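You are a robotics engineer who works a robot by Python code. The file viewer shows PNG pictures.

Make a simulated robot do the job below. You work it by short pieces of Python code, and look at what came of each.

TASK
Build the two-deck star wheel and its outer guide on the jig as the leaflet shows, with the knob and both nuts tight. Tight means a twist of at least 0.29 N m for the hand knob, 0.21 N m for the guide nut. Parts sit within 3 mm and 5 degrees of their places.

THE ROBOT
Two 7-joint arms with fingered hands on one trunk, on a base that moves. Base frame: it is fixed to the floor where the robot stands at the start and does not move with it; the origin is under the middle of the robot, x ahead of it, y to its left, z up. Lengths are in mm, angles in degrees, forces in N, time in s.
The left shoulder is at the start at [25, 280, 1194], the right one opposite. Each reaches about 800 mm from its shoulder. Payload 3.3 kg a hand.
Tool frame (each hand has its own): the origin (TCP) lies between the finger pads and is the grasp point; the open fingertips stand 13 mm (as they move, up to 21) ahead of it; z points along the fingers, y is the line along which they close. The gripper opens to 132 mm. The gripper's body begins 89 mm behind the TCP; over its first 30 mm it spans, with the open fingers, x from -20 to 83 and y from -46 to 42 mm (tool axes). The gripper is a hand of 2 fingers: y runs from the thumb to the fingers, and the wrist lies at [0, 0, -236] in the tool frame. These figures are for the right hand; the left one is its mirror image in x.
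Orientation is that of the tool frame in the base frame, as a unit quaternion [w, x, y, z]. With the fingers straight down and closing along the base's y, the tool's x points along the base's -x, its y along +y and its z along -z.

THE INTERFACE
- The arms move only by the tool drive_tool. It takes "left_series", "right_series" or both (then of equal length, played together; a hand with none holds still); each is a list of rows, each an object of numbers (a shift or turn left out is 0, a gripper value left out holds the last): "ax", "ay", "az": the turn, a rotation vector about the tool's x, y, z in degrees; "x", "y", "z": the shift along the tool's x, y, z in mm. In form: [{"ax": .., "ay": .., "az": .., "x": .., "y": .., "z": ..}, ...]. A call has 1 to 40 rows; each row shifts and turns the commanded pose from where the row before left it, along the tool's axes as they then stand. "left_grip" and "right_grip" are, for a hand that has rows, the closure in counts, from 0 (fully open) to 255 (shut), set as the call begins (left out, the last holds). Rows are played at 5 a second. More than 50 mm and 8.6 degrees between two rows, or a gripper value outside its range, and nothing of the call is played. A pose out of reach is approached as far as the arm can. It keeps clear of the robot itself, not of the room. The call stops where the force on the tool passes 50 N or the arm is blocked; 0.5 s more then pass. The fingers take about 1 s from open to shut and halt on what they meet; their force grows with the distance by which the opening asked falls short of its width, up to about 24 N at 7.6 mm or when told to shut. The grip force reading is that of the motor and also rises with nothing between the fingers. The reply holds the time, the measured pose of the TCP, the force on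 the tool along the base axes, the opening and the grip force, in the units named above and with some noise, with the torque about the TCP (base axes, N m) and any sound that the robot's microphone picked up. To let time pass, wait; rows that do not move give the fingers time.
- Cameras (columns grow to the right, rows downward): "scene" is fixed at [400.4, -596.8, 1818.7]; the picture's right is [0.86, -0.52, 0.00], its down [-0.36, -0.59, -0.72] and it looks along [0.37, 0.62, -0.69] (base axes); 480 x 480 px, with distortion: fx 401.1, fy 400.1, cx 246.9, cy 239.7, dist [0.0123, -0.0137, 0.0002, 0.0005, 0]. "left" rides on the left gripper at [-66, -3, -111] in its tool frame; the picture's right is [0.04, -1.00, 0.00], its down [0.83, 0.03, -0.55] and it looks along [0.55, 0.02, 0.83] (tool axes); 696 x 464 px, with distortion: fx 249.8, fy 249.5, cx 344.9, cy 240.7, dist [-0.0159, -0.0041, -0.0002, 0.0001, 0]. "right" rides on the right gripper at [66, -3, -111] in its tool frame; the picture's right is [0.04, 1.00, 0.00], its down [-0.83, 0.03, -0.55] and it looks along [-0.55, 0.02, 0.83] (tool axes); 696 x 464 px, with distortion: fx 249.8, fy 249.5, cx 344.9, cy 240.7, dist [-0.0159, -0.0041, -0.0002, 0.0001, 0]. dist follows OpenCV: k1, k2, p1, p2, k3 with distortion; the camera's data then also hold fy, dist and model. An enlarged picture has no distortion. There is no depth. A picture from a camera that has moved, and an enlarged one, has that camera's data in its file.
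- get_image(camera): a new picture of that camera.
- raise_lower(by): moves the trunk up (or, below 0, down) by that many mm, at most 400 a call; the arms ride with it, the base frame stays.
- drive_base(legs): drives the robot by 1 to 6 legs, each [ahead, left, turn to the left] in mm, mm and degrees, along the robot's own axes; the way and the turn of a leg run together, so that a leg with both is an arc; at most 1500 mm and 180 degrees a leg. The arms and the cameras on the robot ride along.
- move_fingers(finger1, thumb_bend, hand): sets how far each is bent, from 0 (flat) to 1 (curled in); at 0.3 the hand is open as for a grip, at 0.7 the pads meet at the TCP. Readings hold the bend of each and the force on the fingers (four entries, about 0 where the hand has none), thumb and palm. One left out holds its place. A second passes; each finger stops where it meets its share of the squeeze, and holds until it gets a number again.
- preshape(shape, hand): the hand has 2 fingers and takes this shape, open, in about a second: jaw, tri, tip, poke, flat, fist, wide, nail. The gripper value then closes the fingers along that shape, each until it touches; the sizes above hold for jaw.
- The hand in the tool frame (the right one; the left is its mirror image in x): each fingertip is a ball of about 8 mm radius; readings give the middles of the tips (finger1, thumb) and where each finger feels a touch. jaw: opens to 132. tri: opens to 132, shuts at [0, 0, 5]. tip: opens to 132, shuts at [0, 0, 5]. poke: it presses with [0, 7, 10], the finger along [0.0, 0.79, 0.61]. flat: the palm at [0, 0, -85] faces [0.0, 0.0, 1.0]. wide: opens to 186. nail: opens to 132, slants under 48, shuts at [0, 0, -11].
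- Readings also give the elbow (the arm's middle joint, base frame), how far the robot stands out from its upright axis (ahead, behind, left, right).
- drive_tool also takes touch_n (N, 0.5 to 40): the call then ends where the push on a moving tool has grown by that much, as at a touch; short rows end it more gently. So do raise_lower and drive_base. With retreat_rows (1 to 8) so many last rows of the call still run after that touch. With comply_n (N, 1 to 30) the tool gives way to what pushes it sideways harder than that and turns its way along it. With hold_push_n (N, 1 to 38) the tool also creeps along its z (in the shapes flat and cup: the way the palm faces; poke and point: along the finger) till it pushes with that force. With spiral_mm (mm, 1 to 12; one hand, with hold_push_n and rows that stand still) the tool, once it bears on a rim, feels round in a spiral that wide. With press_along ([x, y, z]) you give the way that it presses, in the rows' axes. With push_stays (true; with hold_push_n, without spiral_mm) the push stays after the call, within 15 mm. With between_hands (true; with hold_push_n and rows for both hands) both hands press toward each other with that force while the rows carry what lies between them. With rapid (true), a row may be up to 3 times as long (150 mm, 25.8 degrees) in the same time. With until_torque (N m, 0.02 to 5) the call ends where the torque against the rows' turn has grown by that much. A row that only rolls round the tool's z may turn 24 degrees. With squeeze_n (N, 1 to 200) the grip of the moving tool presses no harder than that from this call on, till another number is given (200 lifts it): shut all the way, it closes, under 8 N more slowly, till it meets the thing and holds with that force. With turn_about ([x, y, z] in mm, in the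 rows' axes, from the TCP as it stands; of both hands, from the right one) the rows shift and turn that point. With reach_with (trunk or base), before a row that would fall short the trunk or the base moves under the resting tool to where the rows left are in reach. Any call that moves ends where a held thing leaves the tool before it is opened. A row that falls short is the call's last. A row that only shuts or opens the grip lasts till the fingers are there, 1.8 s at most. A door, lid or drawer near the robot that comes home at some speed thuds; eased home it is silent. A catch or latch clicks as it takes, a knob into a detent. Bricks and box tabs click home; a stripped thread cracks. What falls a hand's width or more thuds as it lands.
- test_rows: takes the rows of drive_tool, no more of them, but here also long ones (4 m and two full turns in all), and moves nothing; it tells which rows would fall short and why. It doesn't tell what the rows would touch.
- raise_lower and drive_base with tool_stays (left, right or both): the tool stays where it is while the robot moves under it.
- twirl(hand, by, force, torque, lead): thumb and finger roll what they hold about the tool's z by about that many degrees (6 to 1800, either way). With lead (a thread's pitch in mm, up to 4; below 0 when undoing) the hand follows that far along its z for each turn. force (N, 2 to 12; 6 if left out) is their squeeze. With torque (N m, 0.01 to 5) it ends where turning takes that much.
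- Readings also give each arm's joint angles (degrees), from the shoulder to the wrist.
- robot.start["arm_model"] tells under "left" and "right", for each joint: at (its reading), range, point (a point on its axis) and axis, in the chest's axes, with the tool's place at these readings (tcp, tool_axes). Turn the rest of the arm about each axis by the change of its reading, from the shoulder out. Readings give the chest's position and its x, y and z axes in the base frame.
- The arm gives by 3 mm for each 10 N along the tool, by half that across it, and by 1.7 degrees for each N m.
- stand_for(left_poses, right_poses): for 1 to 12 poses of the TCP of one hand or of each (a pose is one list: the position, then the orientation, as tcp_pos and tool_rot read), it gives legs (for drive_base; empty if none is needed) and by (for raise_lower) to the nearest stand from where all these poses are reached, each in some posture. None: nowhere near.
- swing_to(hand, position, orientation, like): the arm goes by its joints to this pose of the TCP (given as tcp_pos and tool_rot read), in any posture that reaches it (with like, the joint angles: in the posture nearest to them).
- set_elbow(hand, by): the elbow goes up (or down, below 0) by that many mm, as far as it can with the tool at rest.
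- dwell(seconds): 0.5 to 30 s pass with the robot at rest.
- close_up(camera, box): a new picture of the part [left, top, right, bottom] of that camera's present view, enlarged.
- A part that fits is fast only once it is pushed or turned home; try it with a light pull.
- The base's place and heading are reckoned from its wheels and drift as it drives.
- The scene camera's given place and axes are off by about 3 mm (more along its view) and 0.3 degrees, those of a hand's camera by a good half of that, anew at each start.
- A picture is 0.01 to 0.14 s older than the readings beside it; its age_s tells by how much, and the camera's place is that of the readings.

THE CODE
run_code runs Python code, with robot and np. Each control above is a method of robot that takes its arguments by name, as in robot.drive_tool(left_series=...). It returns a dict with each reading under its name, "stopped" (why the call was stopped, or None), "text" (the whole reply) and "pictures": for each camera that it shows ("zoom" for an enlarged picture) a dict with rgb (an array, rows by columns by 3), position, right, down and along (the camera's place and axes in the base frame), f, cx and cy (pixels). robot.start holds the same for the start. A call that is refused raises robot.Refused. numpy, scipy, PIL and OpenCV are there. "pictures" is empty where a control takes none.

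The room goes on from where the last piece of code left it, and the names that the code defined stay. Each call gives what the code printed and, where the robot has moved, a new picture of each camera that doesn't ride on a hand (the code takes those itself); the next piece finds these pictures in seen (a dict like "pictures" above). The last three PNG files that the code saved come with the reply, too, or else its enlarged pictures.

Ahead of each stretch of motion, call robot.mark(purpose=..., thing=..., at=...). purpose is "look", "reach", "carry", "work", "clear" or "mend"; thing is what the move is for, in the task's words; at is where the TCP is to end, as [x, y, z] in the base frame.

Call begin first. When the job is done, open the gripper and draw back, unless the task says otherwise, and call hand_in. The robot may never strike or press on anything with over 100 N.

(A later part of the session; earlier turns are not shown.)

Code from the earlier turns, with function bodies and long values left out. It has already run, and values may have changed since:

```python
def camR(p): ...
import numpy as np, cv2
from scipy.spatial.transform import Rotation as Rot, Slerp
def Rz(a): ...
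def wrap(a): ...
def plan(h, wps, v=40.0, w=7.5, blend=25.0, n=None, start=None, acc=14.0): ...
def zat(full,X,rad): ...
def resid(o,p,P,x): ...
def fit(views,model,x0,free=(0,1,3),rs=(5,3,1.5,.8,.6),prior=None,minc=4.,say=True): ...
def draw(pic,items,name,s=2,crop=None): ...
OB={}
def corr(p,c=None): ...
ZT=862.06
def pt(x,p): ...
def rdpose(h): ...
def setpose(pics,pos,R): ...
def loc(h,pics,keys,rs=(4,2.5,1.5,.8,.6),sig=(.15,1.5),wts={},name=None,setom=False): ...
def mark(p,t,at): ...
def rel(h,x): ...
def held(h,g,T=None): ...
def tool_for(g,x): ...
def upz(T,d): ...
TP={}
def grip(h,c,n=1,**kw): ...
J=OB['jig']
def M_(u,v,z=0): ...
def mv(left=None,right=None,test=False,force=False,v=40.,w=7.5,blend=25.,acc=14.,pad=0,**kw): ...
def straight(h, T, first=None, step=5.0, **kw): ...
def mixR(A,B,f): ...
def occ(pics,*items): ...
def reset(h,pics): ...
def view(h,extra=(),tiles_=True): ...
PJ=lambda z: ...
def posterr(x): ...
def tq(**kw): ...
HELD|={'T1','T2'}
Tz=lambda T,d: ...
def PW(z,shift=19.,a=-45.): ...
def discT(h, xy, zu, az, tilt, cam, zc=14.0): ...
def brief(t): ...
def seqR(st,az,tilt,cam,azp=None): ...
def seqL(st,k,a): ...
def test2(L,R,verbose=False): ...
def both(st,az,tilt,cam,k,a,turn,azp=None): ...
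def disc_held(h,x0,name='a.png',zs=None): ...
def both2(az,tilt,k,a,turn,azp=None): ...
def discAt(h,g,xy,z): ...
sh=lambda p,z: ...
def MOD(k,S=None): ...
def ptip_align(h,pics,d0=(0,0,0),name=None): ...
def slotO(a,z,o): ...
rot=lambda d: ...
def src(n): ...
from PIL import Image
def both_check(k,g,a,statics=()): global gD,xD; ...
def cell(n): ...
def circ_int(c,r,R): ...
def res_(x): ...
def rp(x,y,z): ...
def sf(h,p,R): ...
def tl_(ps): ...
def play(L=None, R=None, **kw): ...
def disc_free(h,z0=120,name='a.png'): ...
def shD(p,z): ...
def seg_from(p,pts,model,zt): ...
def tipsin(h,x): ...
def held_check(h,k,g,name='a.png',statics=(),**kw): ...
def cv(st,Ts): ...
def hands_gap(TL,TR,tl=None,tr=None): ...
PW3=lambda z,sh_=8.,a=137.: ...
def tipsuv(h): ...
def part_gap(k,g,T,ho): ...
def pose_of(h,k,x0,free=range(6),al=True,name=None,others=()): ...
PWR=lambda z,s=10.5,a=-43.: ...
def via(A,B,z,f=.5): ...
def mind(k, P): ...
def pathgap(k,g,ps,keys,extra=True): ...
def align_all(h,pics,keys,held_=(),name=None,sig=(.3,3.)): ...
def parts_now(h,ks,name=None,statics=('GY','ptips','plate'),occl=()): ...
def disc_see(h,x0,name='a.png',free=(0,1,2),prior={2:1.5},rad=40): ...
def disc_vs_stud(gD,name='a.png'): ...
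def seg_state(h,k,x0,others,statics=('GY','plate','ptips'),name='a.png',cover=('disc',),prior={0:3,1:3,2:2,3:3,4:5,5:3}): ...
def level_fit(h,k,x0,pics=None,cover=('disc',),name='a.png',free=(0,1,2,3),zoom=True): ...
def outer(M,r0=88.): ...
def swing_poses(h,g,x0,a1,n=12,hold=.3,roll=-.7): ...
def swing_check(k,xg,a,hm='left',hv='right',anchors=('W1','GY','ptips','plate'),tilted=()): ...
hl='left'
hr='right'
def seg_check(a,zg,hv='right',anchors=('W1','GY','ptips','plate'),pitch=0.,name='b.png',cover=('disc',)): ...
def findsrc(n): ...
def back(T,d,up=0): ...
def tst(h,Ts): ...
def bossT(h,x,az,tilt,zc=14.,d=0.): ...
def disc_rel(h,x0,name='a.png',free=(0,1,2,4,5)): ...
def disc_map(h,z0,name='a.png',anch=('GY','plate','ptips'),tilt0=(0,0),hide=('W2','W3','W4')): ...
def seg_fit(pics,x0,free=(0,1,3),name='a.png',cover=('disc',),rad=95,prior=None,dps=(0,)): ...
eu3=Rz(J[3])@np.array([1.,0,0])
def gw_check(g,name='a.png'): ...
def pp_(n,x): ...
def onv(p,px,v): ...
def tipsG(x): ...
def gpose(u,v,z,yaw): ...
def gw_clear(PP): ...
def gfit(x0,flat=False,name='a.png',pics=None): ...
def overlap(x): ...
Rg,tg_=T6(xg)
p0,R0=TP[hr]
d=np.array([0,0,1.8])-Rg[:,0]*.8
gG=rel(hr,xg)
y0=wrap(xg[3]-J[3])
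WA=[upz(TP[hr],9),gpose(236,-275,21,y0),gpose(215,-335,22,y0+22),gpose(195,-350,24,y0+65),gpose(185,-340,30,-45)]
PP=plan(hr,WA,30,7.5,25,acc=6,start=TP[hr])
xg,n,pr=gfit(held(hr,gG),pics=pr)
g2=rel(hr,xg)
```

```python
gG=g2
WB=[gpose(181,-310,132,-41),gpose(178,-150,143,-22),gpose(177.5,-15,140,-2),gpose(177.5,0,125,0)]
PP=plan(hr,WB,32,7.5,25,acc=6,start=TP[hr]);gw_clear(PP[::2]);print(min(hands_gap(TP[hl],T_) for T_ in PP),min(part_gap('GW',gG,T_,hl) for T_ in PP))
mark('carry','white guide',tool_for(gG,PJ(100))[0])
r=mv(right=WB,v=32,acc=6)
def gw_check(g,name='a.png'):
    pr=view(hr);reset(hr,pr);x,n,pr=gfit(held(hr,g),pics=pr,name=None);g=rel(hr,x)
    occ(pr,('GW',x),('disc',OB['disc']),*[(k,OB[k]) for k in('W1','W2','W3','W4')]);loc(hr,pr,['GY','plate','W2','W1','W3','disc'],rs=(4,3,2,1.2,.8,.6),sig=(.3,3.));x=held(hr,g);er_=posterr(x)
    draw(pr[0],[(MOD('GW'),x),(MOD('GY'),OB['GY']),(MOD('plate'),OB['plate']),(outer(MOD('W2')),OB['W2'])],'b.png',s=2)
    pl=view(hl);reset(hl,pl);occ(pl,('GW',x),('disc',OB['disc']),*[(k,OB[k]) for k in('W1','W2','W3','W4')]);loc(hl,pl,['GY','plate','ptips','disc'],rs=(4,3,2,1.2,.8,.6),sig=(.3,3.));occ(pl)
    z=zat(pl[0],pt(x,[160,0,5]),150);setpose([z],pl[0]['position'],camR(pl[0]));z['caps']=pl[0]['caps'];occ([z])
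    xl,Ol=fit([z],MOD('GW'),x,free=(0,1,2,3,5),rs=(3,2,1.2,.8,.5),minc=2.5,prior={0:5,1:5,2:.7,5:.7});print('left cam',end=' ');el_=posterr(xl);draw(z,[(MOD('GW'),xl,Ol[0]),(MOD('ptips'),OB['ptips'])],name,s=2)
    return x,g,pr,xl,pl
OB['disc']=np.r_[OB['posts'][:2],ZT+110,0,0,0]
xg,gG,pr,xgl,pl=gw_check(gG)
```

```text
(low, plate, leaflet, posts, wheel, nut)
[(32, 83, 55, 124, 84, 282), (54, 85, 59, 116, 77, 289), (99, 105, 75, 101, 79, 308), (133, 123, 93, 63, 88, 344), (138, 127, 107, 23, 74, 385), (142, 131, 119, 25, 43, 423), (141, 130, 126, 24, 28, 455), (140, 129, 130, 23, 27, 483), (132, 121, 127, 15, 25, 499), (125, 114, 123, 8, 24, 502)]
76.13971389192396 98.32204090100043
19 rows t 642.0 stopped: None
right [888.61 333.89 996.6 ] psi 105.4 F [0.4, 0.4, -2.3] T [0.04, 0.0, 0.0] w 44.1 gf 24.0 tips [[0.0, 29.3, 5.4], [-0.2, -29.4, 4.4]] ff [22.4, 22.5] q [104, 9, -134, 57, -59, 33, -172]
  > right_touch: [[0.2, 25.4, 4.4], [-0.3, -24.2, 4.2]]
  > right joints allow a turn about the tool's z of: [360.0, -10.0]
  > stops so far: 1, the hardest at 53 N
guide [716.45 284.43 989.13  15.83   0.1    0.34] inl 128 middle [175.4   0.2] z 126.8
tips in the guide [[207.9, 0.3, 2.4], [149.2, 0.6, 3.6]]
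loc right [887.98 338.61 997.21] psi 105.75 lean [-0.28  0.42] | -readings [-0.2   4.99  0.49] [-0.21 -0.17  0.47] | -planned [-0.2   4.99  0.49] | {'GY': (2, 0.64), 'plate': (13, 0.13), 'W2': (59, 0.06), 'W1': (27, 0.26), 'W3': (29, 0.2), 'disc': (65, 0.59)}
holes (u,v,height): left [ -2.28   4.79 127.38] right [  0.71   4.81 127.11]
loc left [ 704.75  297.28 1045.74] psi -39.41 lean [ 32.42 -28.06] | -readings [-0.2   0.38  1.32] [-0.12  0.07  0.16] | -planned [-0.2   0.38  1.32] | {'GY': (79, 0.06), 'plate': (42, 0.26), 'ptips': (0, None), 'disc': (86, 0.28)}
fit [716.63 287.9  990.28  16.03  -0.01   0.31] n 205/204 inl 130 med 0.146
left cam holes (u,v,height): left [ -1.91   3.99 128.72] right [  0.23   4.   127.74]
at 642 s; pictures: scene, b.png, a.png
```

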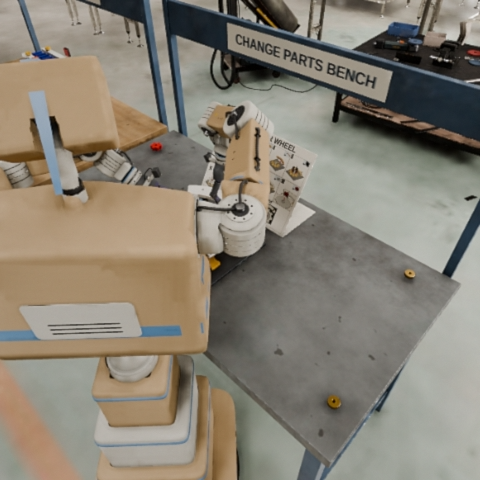

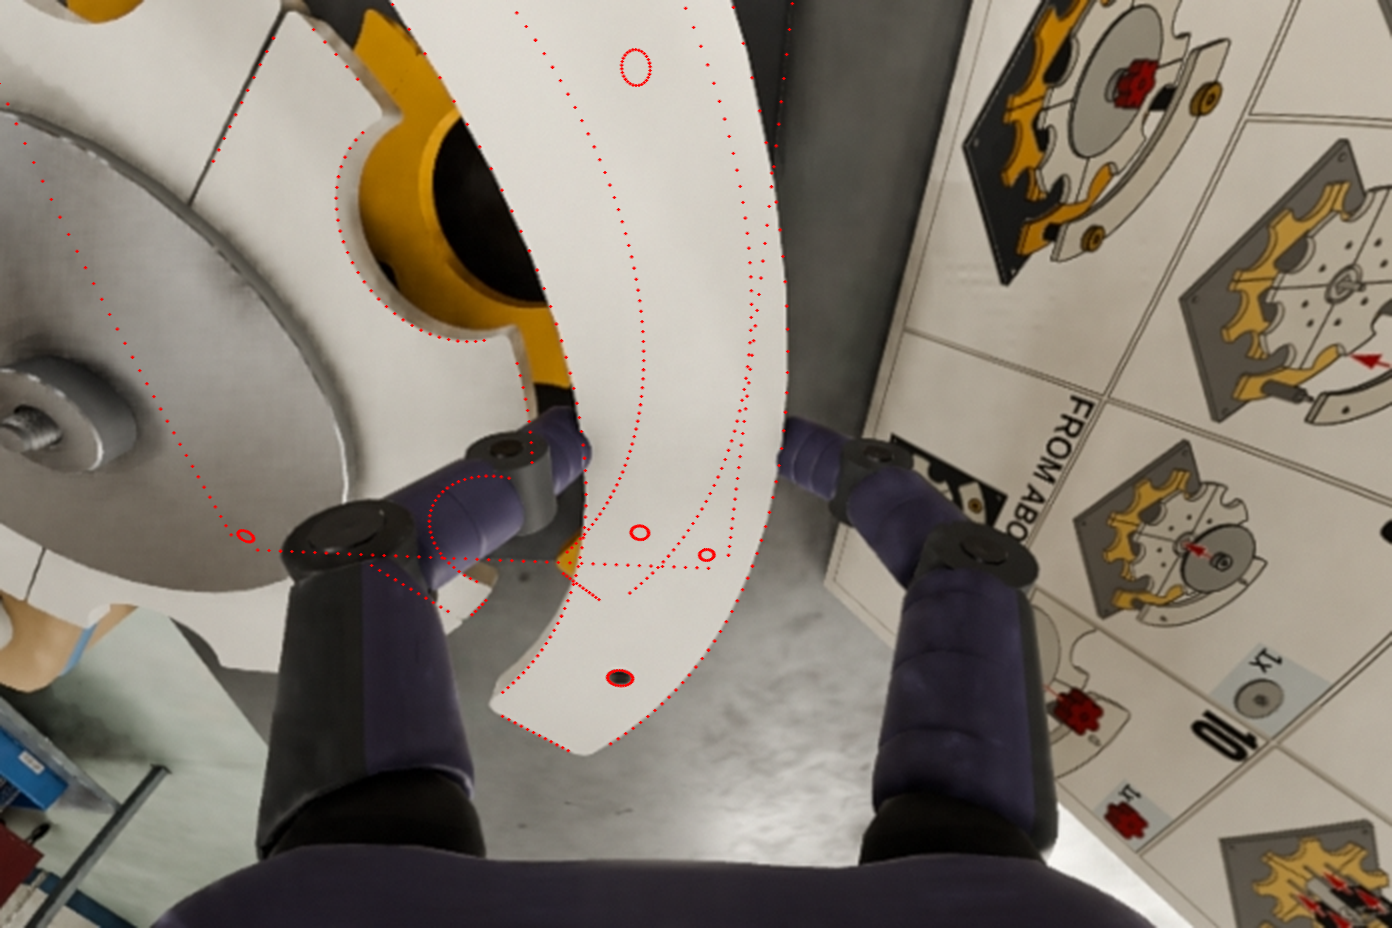

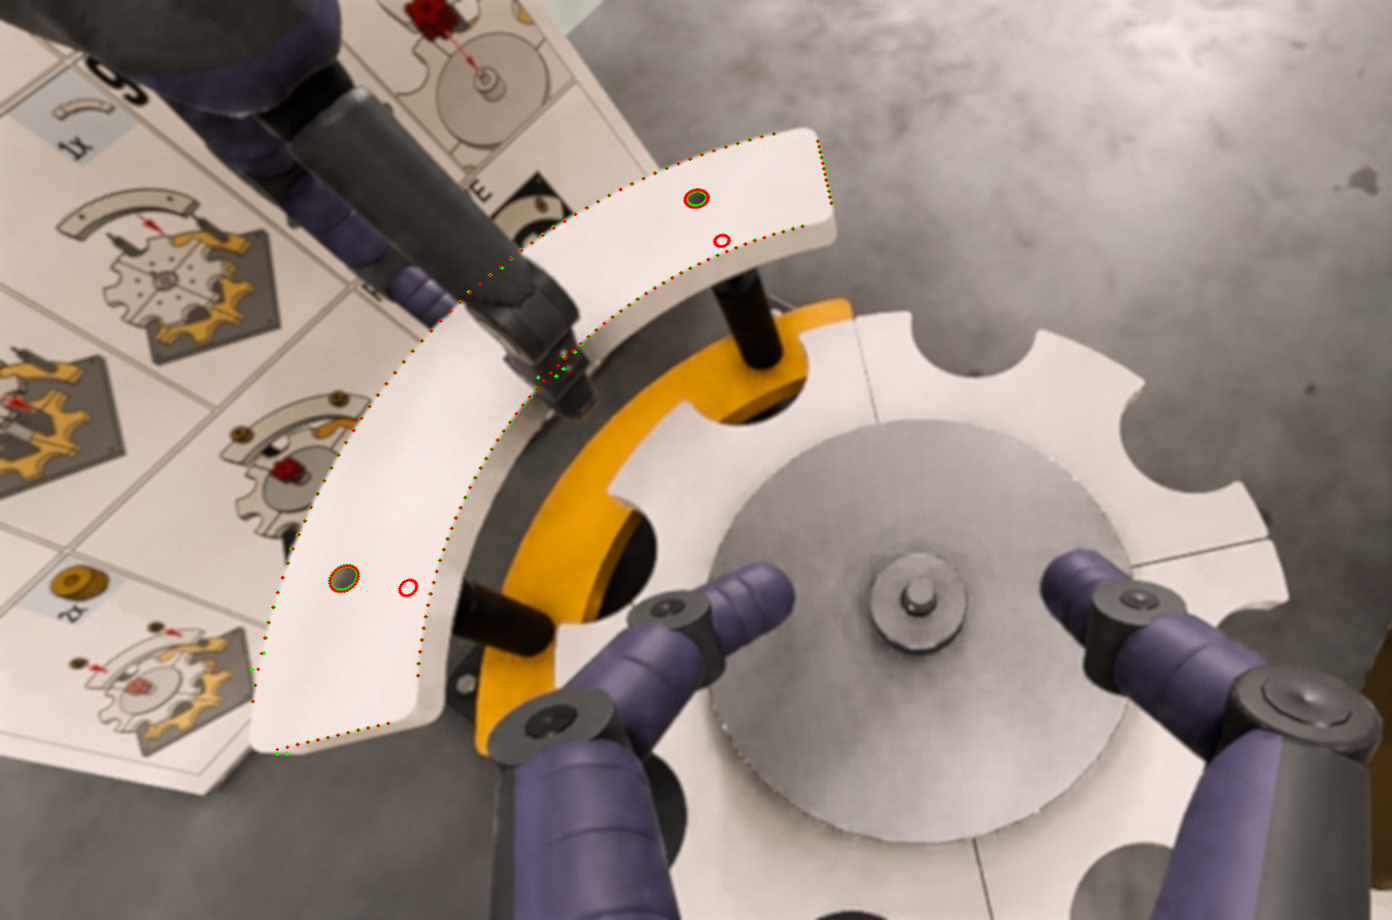

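```python
xm=(xg+xgl)/2;xm[3]=(xg[3]+xgl[3])/2;TP[hr]=tool_for(gG,xm)
T=tool_for(gG,PJ(119.8))
r=play(None,[(T[0]*.6+TP[hr][0]*.4+[0,0,.5],mixR(TP[hr][1],T[1],.6)),upz(T,1.5),T])
xg,gG,pr,xgl,pl=gw_check(gG)
```

```text
t 642.9 stopped: None
left [ 704.58  296.71 1044.1 ] psi -39.6 F [0.3, -0.6, -0.3] T [0.01, 0.01, -0.01] w 57.1 gf 0.1 tips [[-0.8, 36.3, 5.0], [-0.2, -37.0, 4.5]] ff [0.1, 0.1] q [77, 6, -80, 72, -55, 15, 144]
right [890.32 329.06 987.5 ] psi 104.5 F [-0.7, 0.2, -1.0] T [-0.02, -0.04, -0.01] w 44.1 gf 23.9 tips [[0.0, 29.3, 5.4], [-0.2, -29.4, 4.4]] ff [22.4, 22.5] q [103, 10, -133, 58, -59, 32, -172]
  > right_touch: [[0.1, 24.9, 5.1], [-0.1, -24.1, 4.1]]
  > right joints allow a turn about the tool's z of: [360.0, -10.0]
  > stops so far: 1, the hardest at 53 N
guide [718.02 281.73 979.88  15.08  -0.08   0.22] inl 128 middle [176.2  -5.2] z 118.1
tips in the guide [[207.9, 0.3, 2.4], [149.2, 0.6, 3.6]]
loc right [888.74 328.83 990.87] psi 104.38 lean [1.   0.68] | -readings [-1.61  0.15  2.82] [ 0.11 -1.22 -0.16] | -planned [-1.61  0.15  2.82] | {'GY': (3, 0.24), 'plate': (6, 0.04), 'W2': (40, 0.41), 'W1': (29, 0.16), 'W3': (15, 0.04), 'disc': (37, 0.14)}
holes (u,v,height): left [ -1.78  -4.35 120.45] right [ -3.16  -4.34 120.42]
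loc left [ 704.71  297.32 1045.57] psi -39.45 lean [ 32.44 -28.06] | -readings [-0.29  0.32  1.25] [-0.11  0.04  0.15] | -planned [-0.29  0.32  1.25] | {'GY': (73, 0.06), 'plate': (41, 0.15), 'ptips': (0, None), 'disc': (86, 0.31)}
fit [719.27 287.41 977.38  14.69  -1.29  -0.33] n 204/204 inl 94 med 0.314
left cam holes (u,v,height): left [  2.61  -0.87 118.34] right [  0.47  -0.85 119.39]
at 643 s; pictures: scene, b.png, a.png
```

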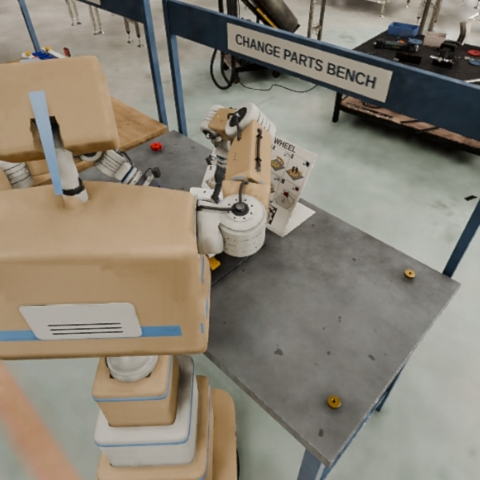

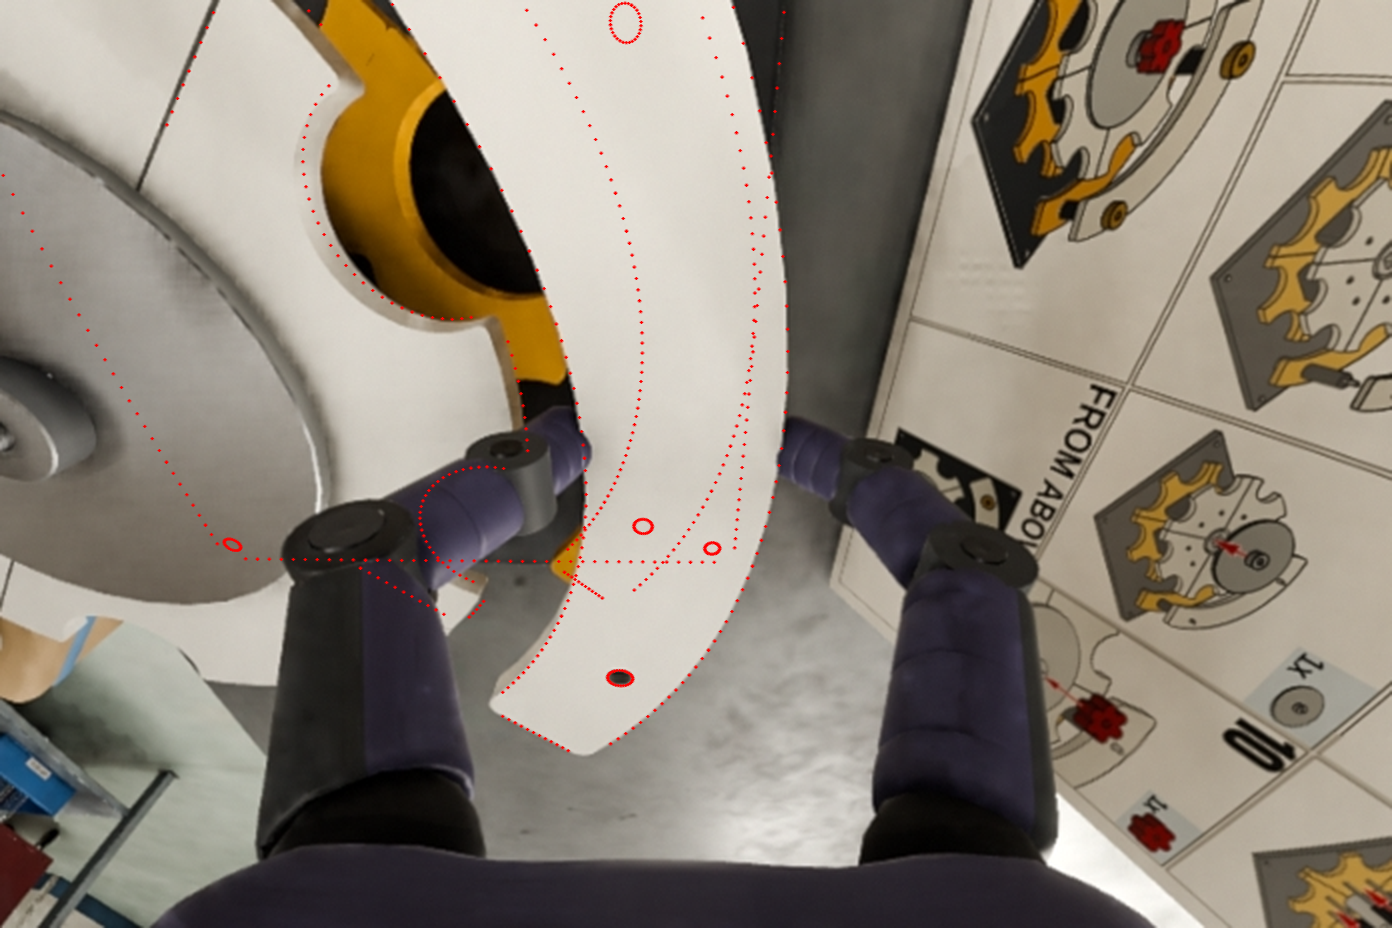

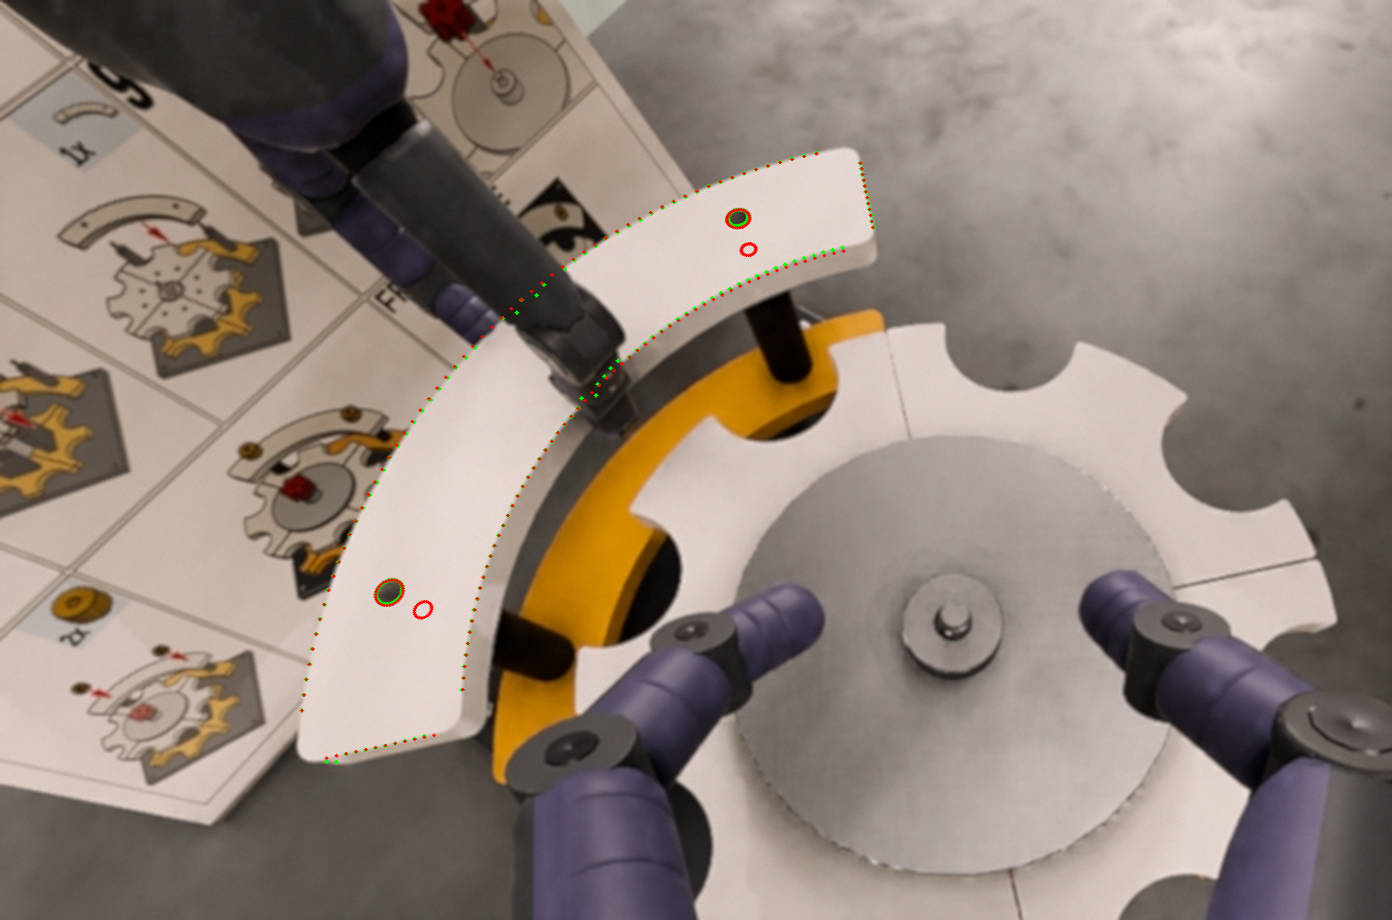

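```python
def gw_check(g,off=(-.2,5.,.5),name='a.png',zs=.7):
    pr=view(hr);reset(hr,pr);x,n,pr=gfit(held(hr,g),pics=pr,name=None);g=rel(hr,x)
    setpose(pr,pr[0]['position']+np.array(off),camR(pr[0]));x[:3]+=off
    occ(pr,('GW',x),*[(k,OB[k]) for k in('W1','W2','W3','W4')]);pr[0]['occ'].append(('disc',OB['disc']));loc(hr,pr,['GY','plate','W2','W1','W3'],rs=(2,1.2,.8,.6),sig=(.15,2.));x=held(hr,g);er_=posterr(x)
    draw(pr[0],[(MOD('GW'),x),(MOD('GY'),OB['GY']),(MOD('plate'),OB['plate']),(outer(MOD('W2')),OB['W2'])],'b.png',s=2)
    pl=view(hl);reset(hl,pl);occ(pl,('GW',x),('disc',OB['disc']),*[(k,OB[k]) for k in('W1','W2','W3','W4')]);loc(hl,pl,['GY','plate','W2','W3','W1'],rs=(3,2,1.2,.8,.6),sig=(.3,3.));occ(pl)
    z=zat(pl[0],pt(x,[160,0,5]),150);setpose([z],pl[0]['position'],camR(pl[0]));z['caps']=pl[0]['caps'];occ([z])
    xl,Ol=fit([z],MOD('GW'),x,free=(0,1,2,3,4,5),rs=(3,2,1.2,.8,.5),minc=2.5,prior={0:5,1:5,2:zs*3,4:.3,5:.3});print('left cam',end=' ');el_=posterr(xl);draw(z,[(MOD('GW'),xl,Ol[0]),(MOD('ptips'),OB['ptips'])],name,s=2)
    return x,g,pr,xl,pl
xg,gG,pr,xgl,pl=gw_check(gG)
```

```text
guide [718.02 281.73 979.88  15.08  -0.08   0.22] inl 128 middle [176.2  -5.2] z 118.1
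tips in the guide [[207.9, 0.3, 2.4], [149.2, 0.6, 3.6]]
loc right [890.8  333.35 988.13] psi 104.72 lean [-0.1   0.18] | -readings [0.45 4.67 0.08] [-0.39 -0.12  0.19] | -planned [0.45 4.67 0.08] | {'GY': (2, 0.67), 'plate': (10, 0.12), 'W2': (56, 0.13), 'W1': (35, 0.05), 'W3': (15, 0.2)}
holes (u,v,height): left [  0.68  -0.68 117.82] right [  0.41  -0.68 118.43]
loc left [ 704.27  299.05 1044.66] psi -39.47 lean [ 32.52 -28.35] | -readings [-0.73  2.05  0.34] [-0.43 -0.19  0.02] | -planned [-0.73  2.05  0.34] | {'GY': (74, 0.07), 'plate': (48, 0.21), 'W2': (77, 0.35), 'W3': (51, 0.05), 'W1': (104, 0.09)}
fit [718.74 286.58 980.48  15.16  -0.26  -0.21] n 205/204 inl 126 med 0.170
left cam holes (u,v,height): left [  1.17  -0.24 118.81] right [  0.53  -0.24 119.47]
at 643 s; pictures: b.png, a.png
```

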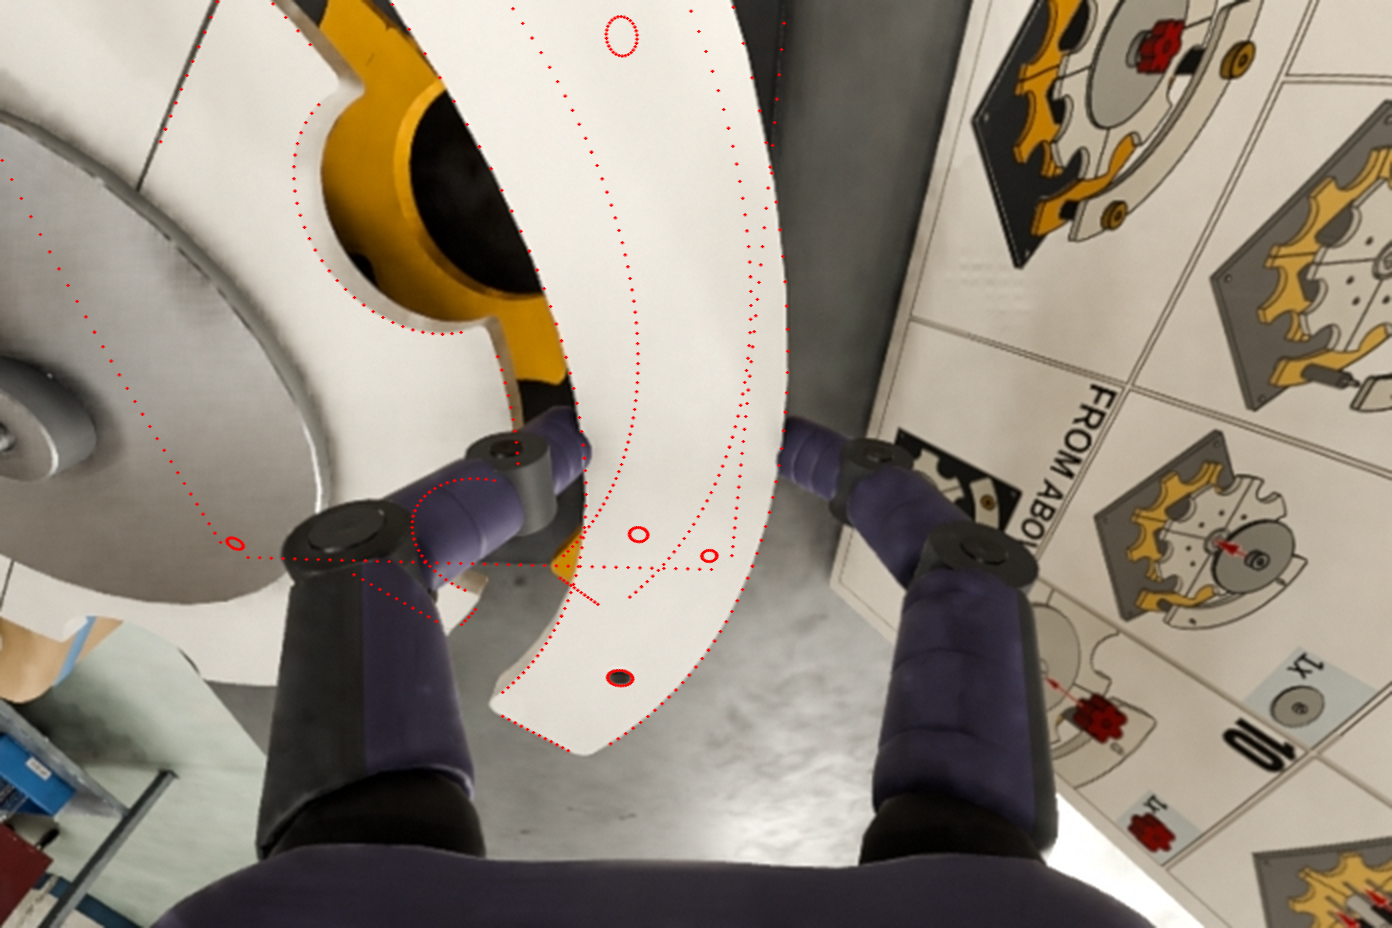

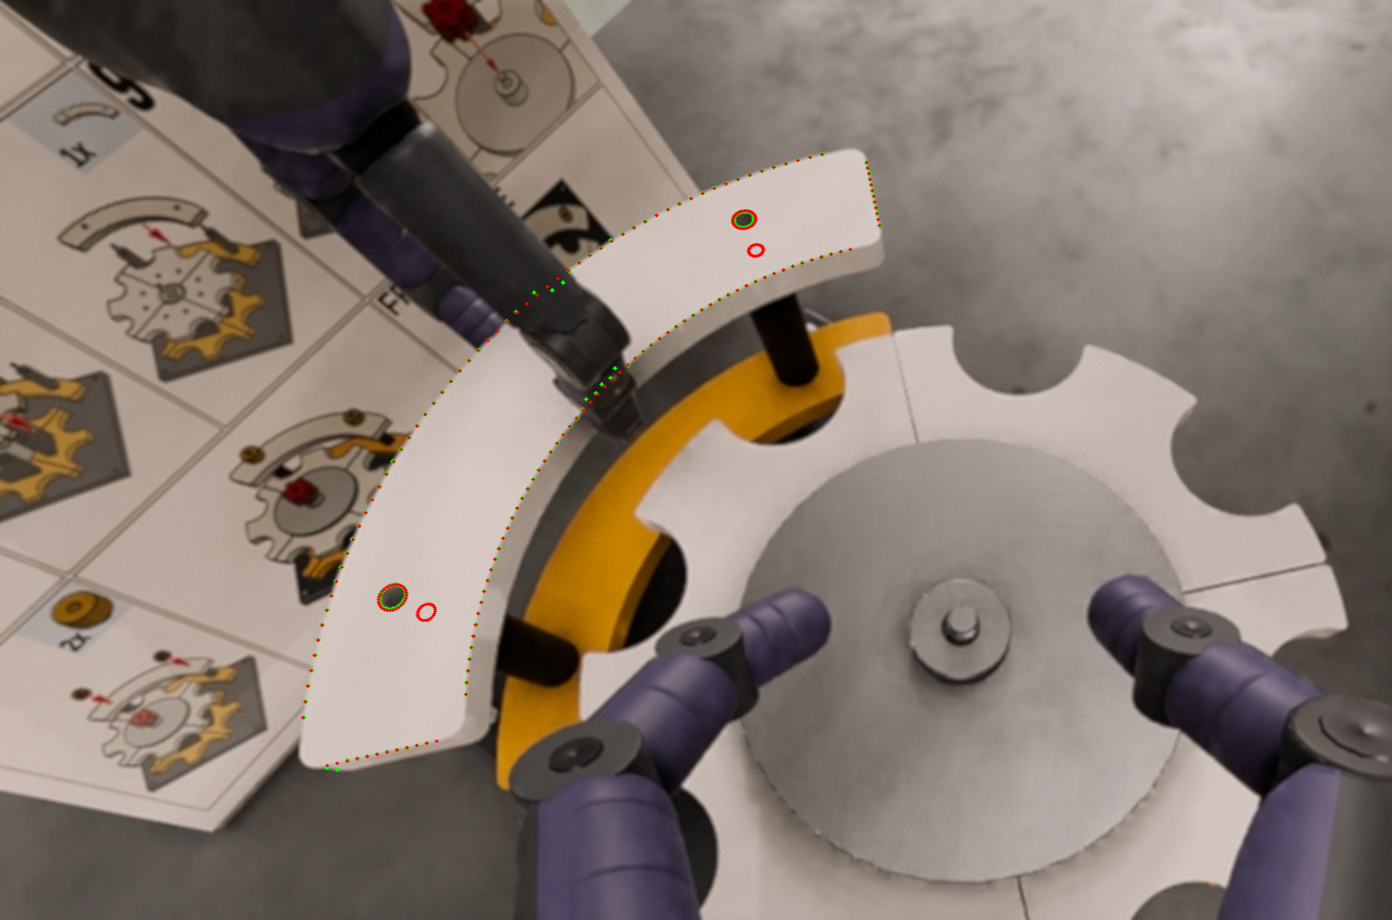

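```python
xm=(xg+xgl)/2;xm[4:]=xg[4:];TP[hr]=tool_for(gG,xm)
xt=PJ(104);xt[:2]=xt[:2]+(xm[:2]-xt[:2])*.3;xt[3]=xm[3];xt[4:]=xm[4:];T=tool_for(gG,xt)
r=straight(hr,T,first=(np.r_[T[0][:2],TP[hr][0][2]-1.5],T[1]),step=2.6,touch_n=4.)
xg,gG,pr,xgl,pl=gw_check(gG,off=(.4,4.6,.2))
```

```text
t 644.7 stopped: stopped in row 6 (right hand): the force on the tool changed by as much as was asked; the commanded pose now lies on the row's line, as far along as the tool got
right [890.25 330.66 976.7 ] psi 104.5 F [-2.5, 2.1, 0.4] T [0.05, 0.0, -0.01] w 44.1 gf 23.8 tips [[0.0, 29.3, 5.4], [-0.2, -29.4, 4.4]] ff [22.3, 24.6] q [102, 10, -134, 57, -58, 31, -172]
  > right_touch: [[0.9, 25.0, 5.3], [-0.2, -23.6, 4.2]]
  > right joints allow a turn about the tool's z of: [360.0, -10.0]
  > stops so far: 1, the hardest at 53 N
  > stopped in row 6 (right hand): the force on the tool changed by as much as was asked; the commanded pose now lies on the row's line, as far along as the tool got
guide [718.06 284.02 970.68  14.12   0.46   4.98] inl 111 middle [176.8  -5.9] z 107.2
tips in the guide [[207.9, 3.2, 2.4], [149.2, 2.7, 3.1]]
loc right [890.07 333.8  977.76] psi 104.81 lean [-0.19  0.69] | -readings [-0.58  3.55  0.6 ] [ 0.09 -0.16  0.3 ] | -planned [-0.58  3.55  0.6 ] | {'GY': (1, 0.19), 'plate': (7, 0.07), 'W2': (53, 0.07), 'W1': (13, 0.25), 'W3': (15, 0.08)}
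holes (u,v,height): left [  1.41  -2.27 115.86] right [-1.63 -1.54 99.92]
loc left [ 703.89  299.15 1044.76] psi -39.49 lean [ 32.52 -28.36] | -readings [-0.76  2.05  1.04] [-0.35 -0.25  0.04] | -planned [-0.76  2.05  1.04] | {'GY': (57, 0.07), 'plate': (34, 0.29), 'W2': (78, 0.33), 'W3': (51, 0.05), 'W1': (105, 0.1)}
fit [717.83 287.79 971.71  15.1    0.15   4.39] n 204/204 inl 138 med 0.129
left cam holes (u,v,height): left [  0.72   0.75 116.21] right [ -0.13   1.29 102.29]
at 645 s; pictures: scene, b.png, a.png
```

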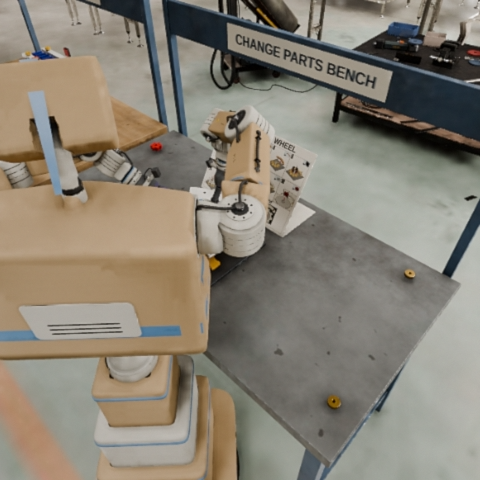

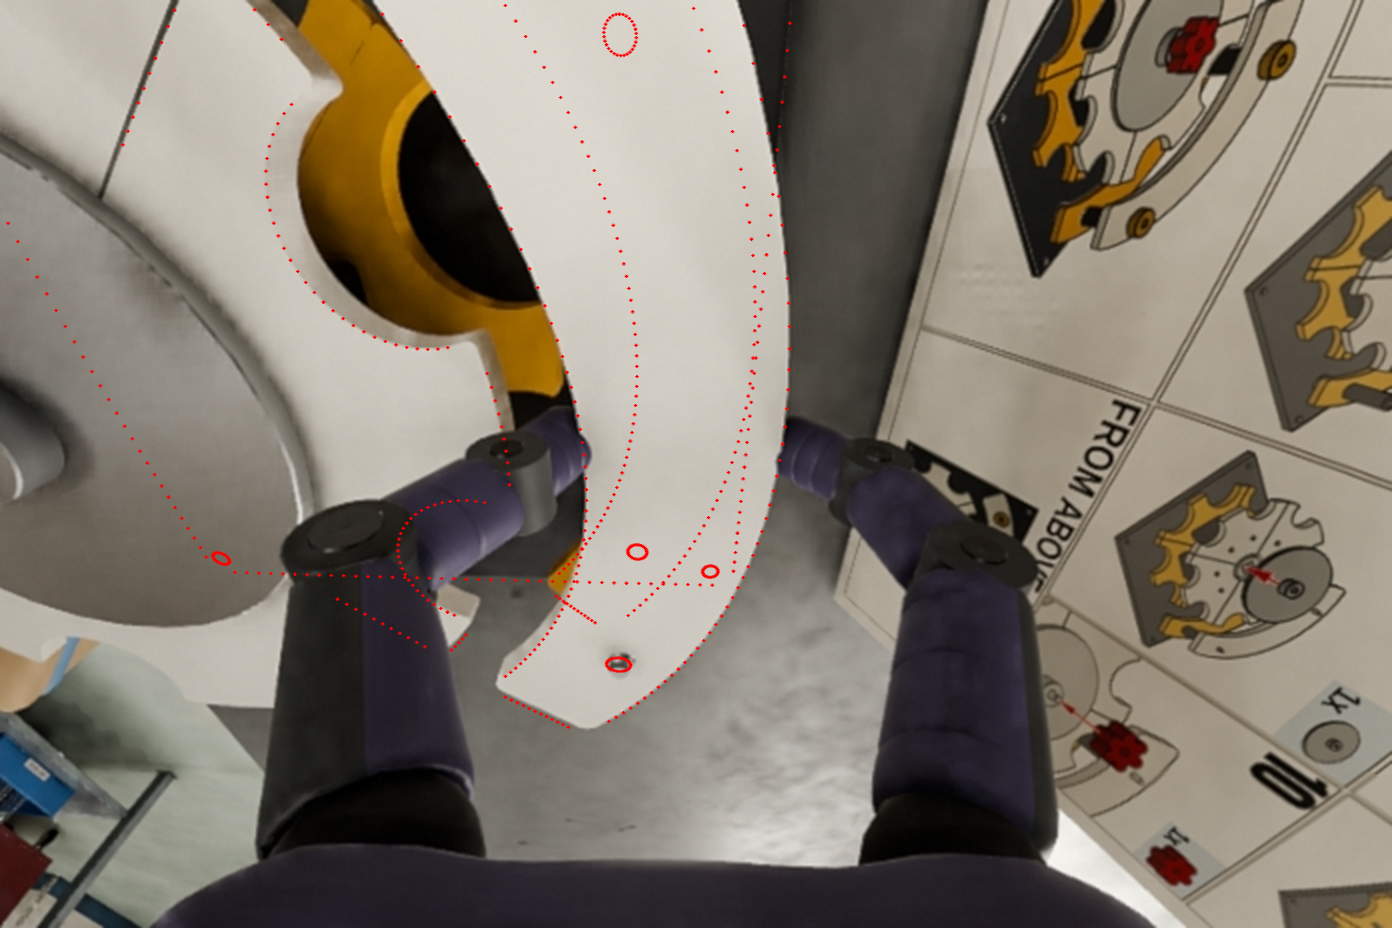

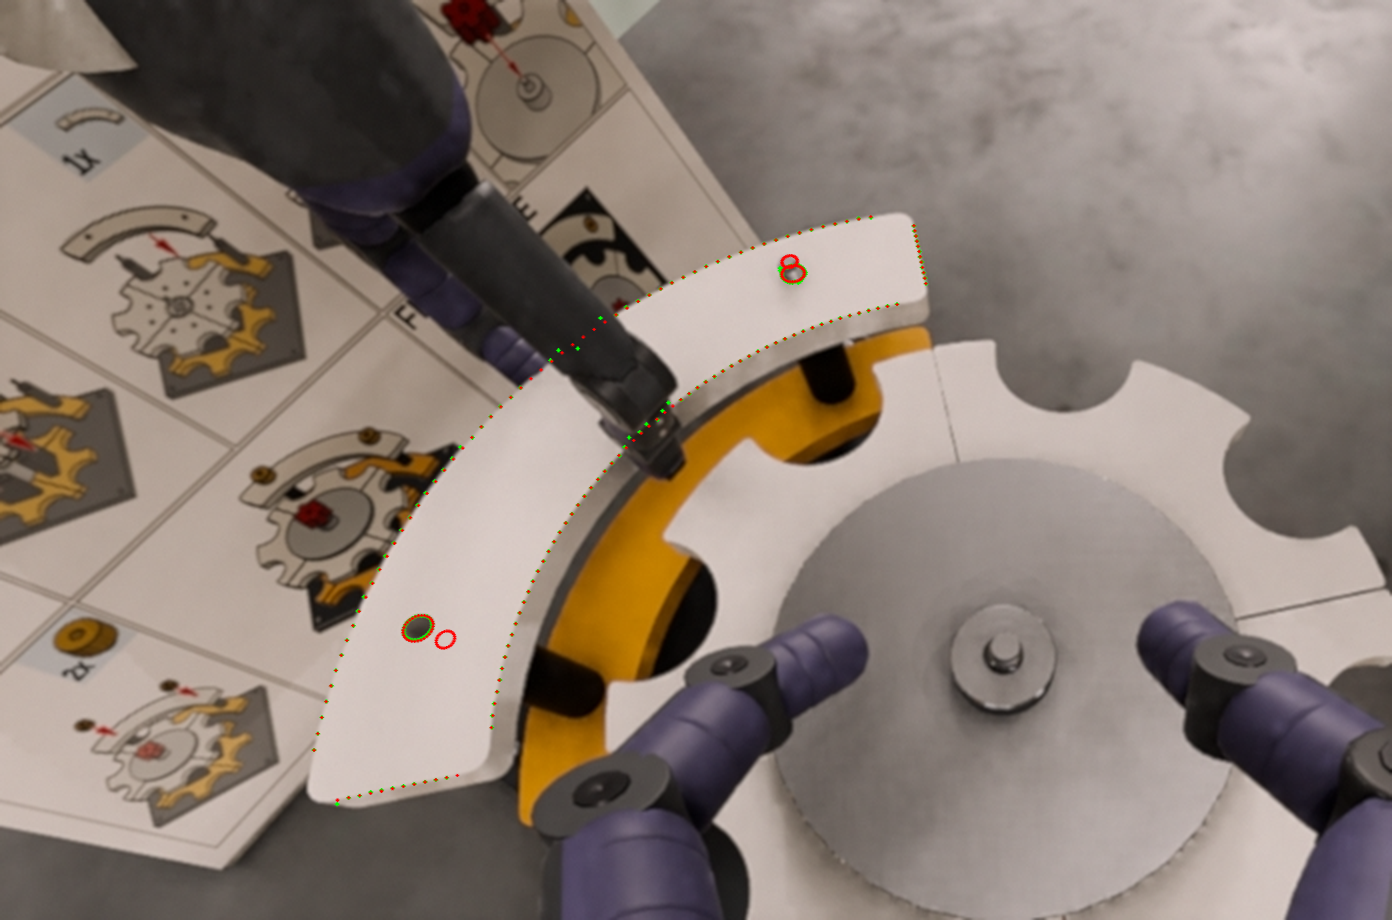

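```python
TP[hr]=rdpose(hr);p0,R0=TP[hr];ev3=Rz(J[3])@np.array([0,1.,0]);R1=Rz(.35)@R0;p1=p0-eu3*.9+ev3*.5
r=play(None,[(p1,R1),(p1,R1),(p1-[0,0,1.3],R1),(p1-[0,0,2.6],R1),(p1-[0,0,3.9],R1)],touch_n=6.)
def gw_left(x0,name='a.png',rolls=(0,2,4)):
    pl=view(hl);reset(hl,pl);setpose(pl,pl[0]['position']+[-.7,2,.6],camR(pl[0]));occ(pl,('GW',x0),('disc',OB['disc']),*[(k,OB[k]) for k in('W1','W2','W3','W4')]);loc(hl,pl,['GY','plate','W2','W3','W1'],rs=(2,1.2,.8,.6),sig=(.3,3.));occ(pl)
    z=zat(pl[0],pt(x0,[160,0,5]),150);setpose([z],pl[0]['position'],camR(pl[0]));z['caps']=pl[0]['caps'];occ([z]);best=None;M=MOD('GW')
    for ro in rolls:
        x1=x0.copy();x1[5]=ro;xl,Ol=fit([z],M,x1,free=range(6),rs=(3,2,1.2,.8,.5),minc=2.5,prior={0:1,1:1,2:3,4:1,5:2},say=False);n=(np.abs(resid(Ol[0],corr(z),M[0],xl))<.2).sum()
        if best is None or n>best[0]:best=(n,xl,Ol[0])
    n,xl,Ol=best;print('inl',n,xl.round(2));posterr(xl);draw(z,[(M,xl,Ol),(MOD('ptips'),OB['ptips'])],name,s=2);return xl
xgl=gw_left(PJ(104))
```

```text
t 646.2 stopped: None
left [ 704.28  296.72 1044.2 ] psi -39.6 F [0.2, 0.6, -0.6] T [0.0, 0.0, 0.06] w 57.1 gf 0.0 tips [[-0.8, 36.3, 5.0], [-0.2, -37.0, 4.5]] ff [0.1, 0.0] q [77, 6, -80, 72, -55, 15, 144]
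right [890.43 329.86 974.6 ] psi 104.5 F [-1.2, 1.4, -0.8] T [0.04, 0.0, 0.01] w 44.1 gf 23.6 tips [[0.0, 29.3, 5.4], [0.2, -29.6, 4.0]] ff [22.8, 23.7] q [101, 10, -134, 57, -58, 31, -171]
  > right_touch: [[0.1, 24.4, 5.0], [0.9, -24.7, 3.3]]
  > right joints allow a turn about the tool's z of: [360.0, -10.0]
  > stops so far: 1, the hardest at 53 N
loc left [ 704.07  299.04 1044.76] psi -39.50 lean [ 32.52 -28.32] | -readings [-0.72  2.03  1.05] [-0.32 -0.25  0.04] | -planned [-0.72  2.03  1.05] | {'GY': (41, 0.15), 'plate': (46, 0.29), 'W2': (77, 0.34), 'W3': (51, 0.05), 'W1': (105, 0.08)}
inl 116 [717.69 287.05 967.84  15.27  -0.16   2.8 ]
holes (u,v,height): left [  0.09   0.69 110.67] right [ -0.17   0.9  101.77]
at 646 s; pictures: scene, a.png
```

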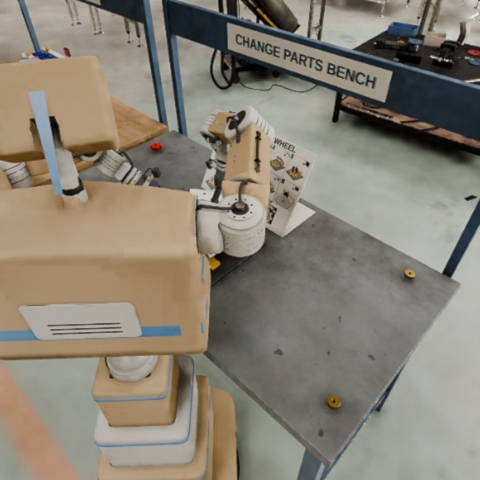

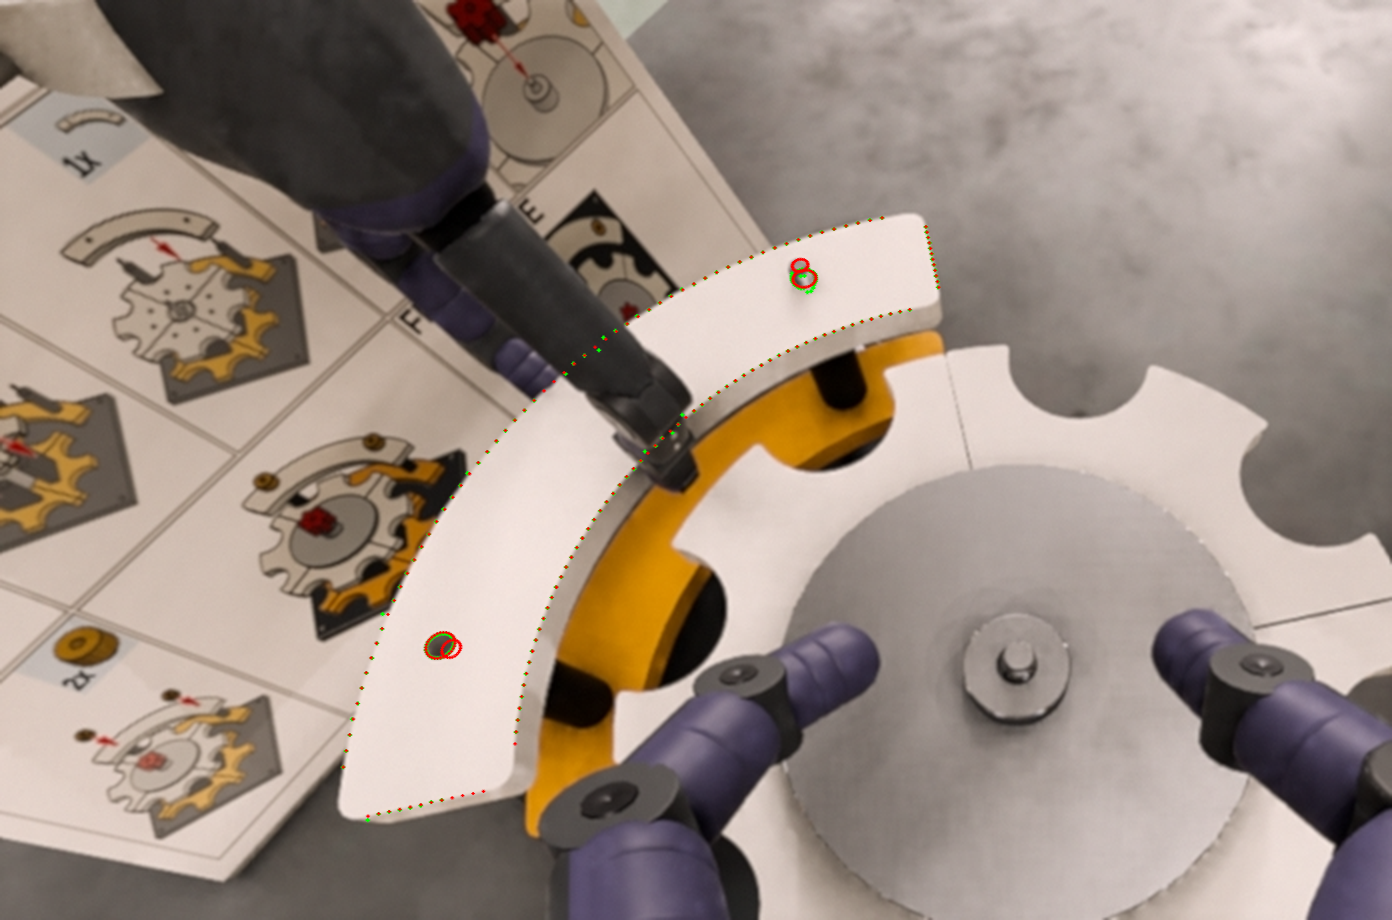

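```python
p0,R0=TP[hr]
r=straight(hr,(p0-[0,0,3.6],R0),step=1.3,touch_n=4.)
xgl=gw_left(PJ(103),rolls=(0,1.5,3))
pr=view(hr);z=zat(pr[0],M_(141,0,108),28);Image.fromarray(z['rgb']).resize((1044,696),Image.BICUBIC).save('b.png')
```

```text
t 647.1 stopped: None
right [889.54 330.07 971.7 ] psi 104.5 F [0.8, 3.0, -1.0] T [-0.01, -0.02, 0.06] w 44.1 gf 24.2 tips [[0.0, 29.3, 5.4], [0.2, -29.6, 4.0]] ff [23.2, 22.9] q [101, 10, -134, 57, -58, 30, -171]
  > right_touch: [[0.0, 24.7, 4.8], [-0.5, -24.0, 4.2]]
  > right joints allow a turn about the tool's z of: [360.0, -10.0]
  > stops so far: 1, the hardest at 53 N
loc left [ 704.24  299.25 1044.66] psi -39.47 lean [ 32.53 -28.35] | -readings [-0.74  2.04  1.04] [-0.35 -0.27  0.04] | -planned [-0.74  2.04  1.04] | {'GY': (38, 0.14), 'plate': (45, 0.24), 'W2': (77, 0.33), 'W3': (52, 0.04), 'W1': (105, 0.1)}
inl 103 [717.29 286.6  964.52  15.38  -0.08   0.56]
holes (u,v,height): left [ -0.57   0.76 103.56] right [ -0.51   0.77 101.79]
at 647 s; pictures: scene, a.png, b.png
```

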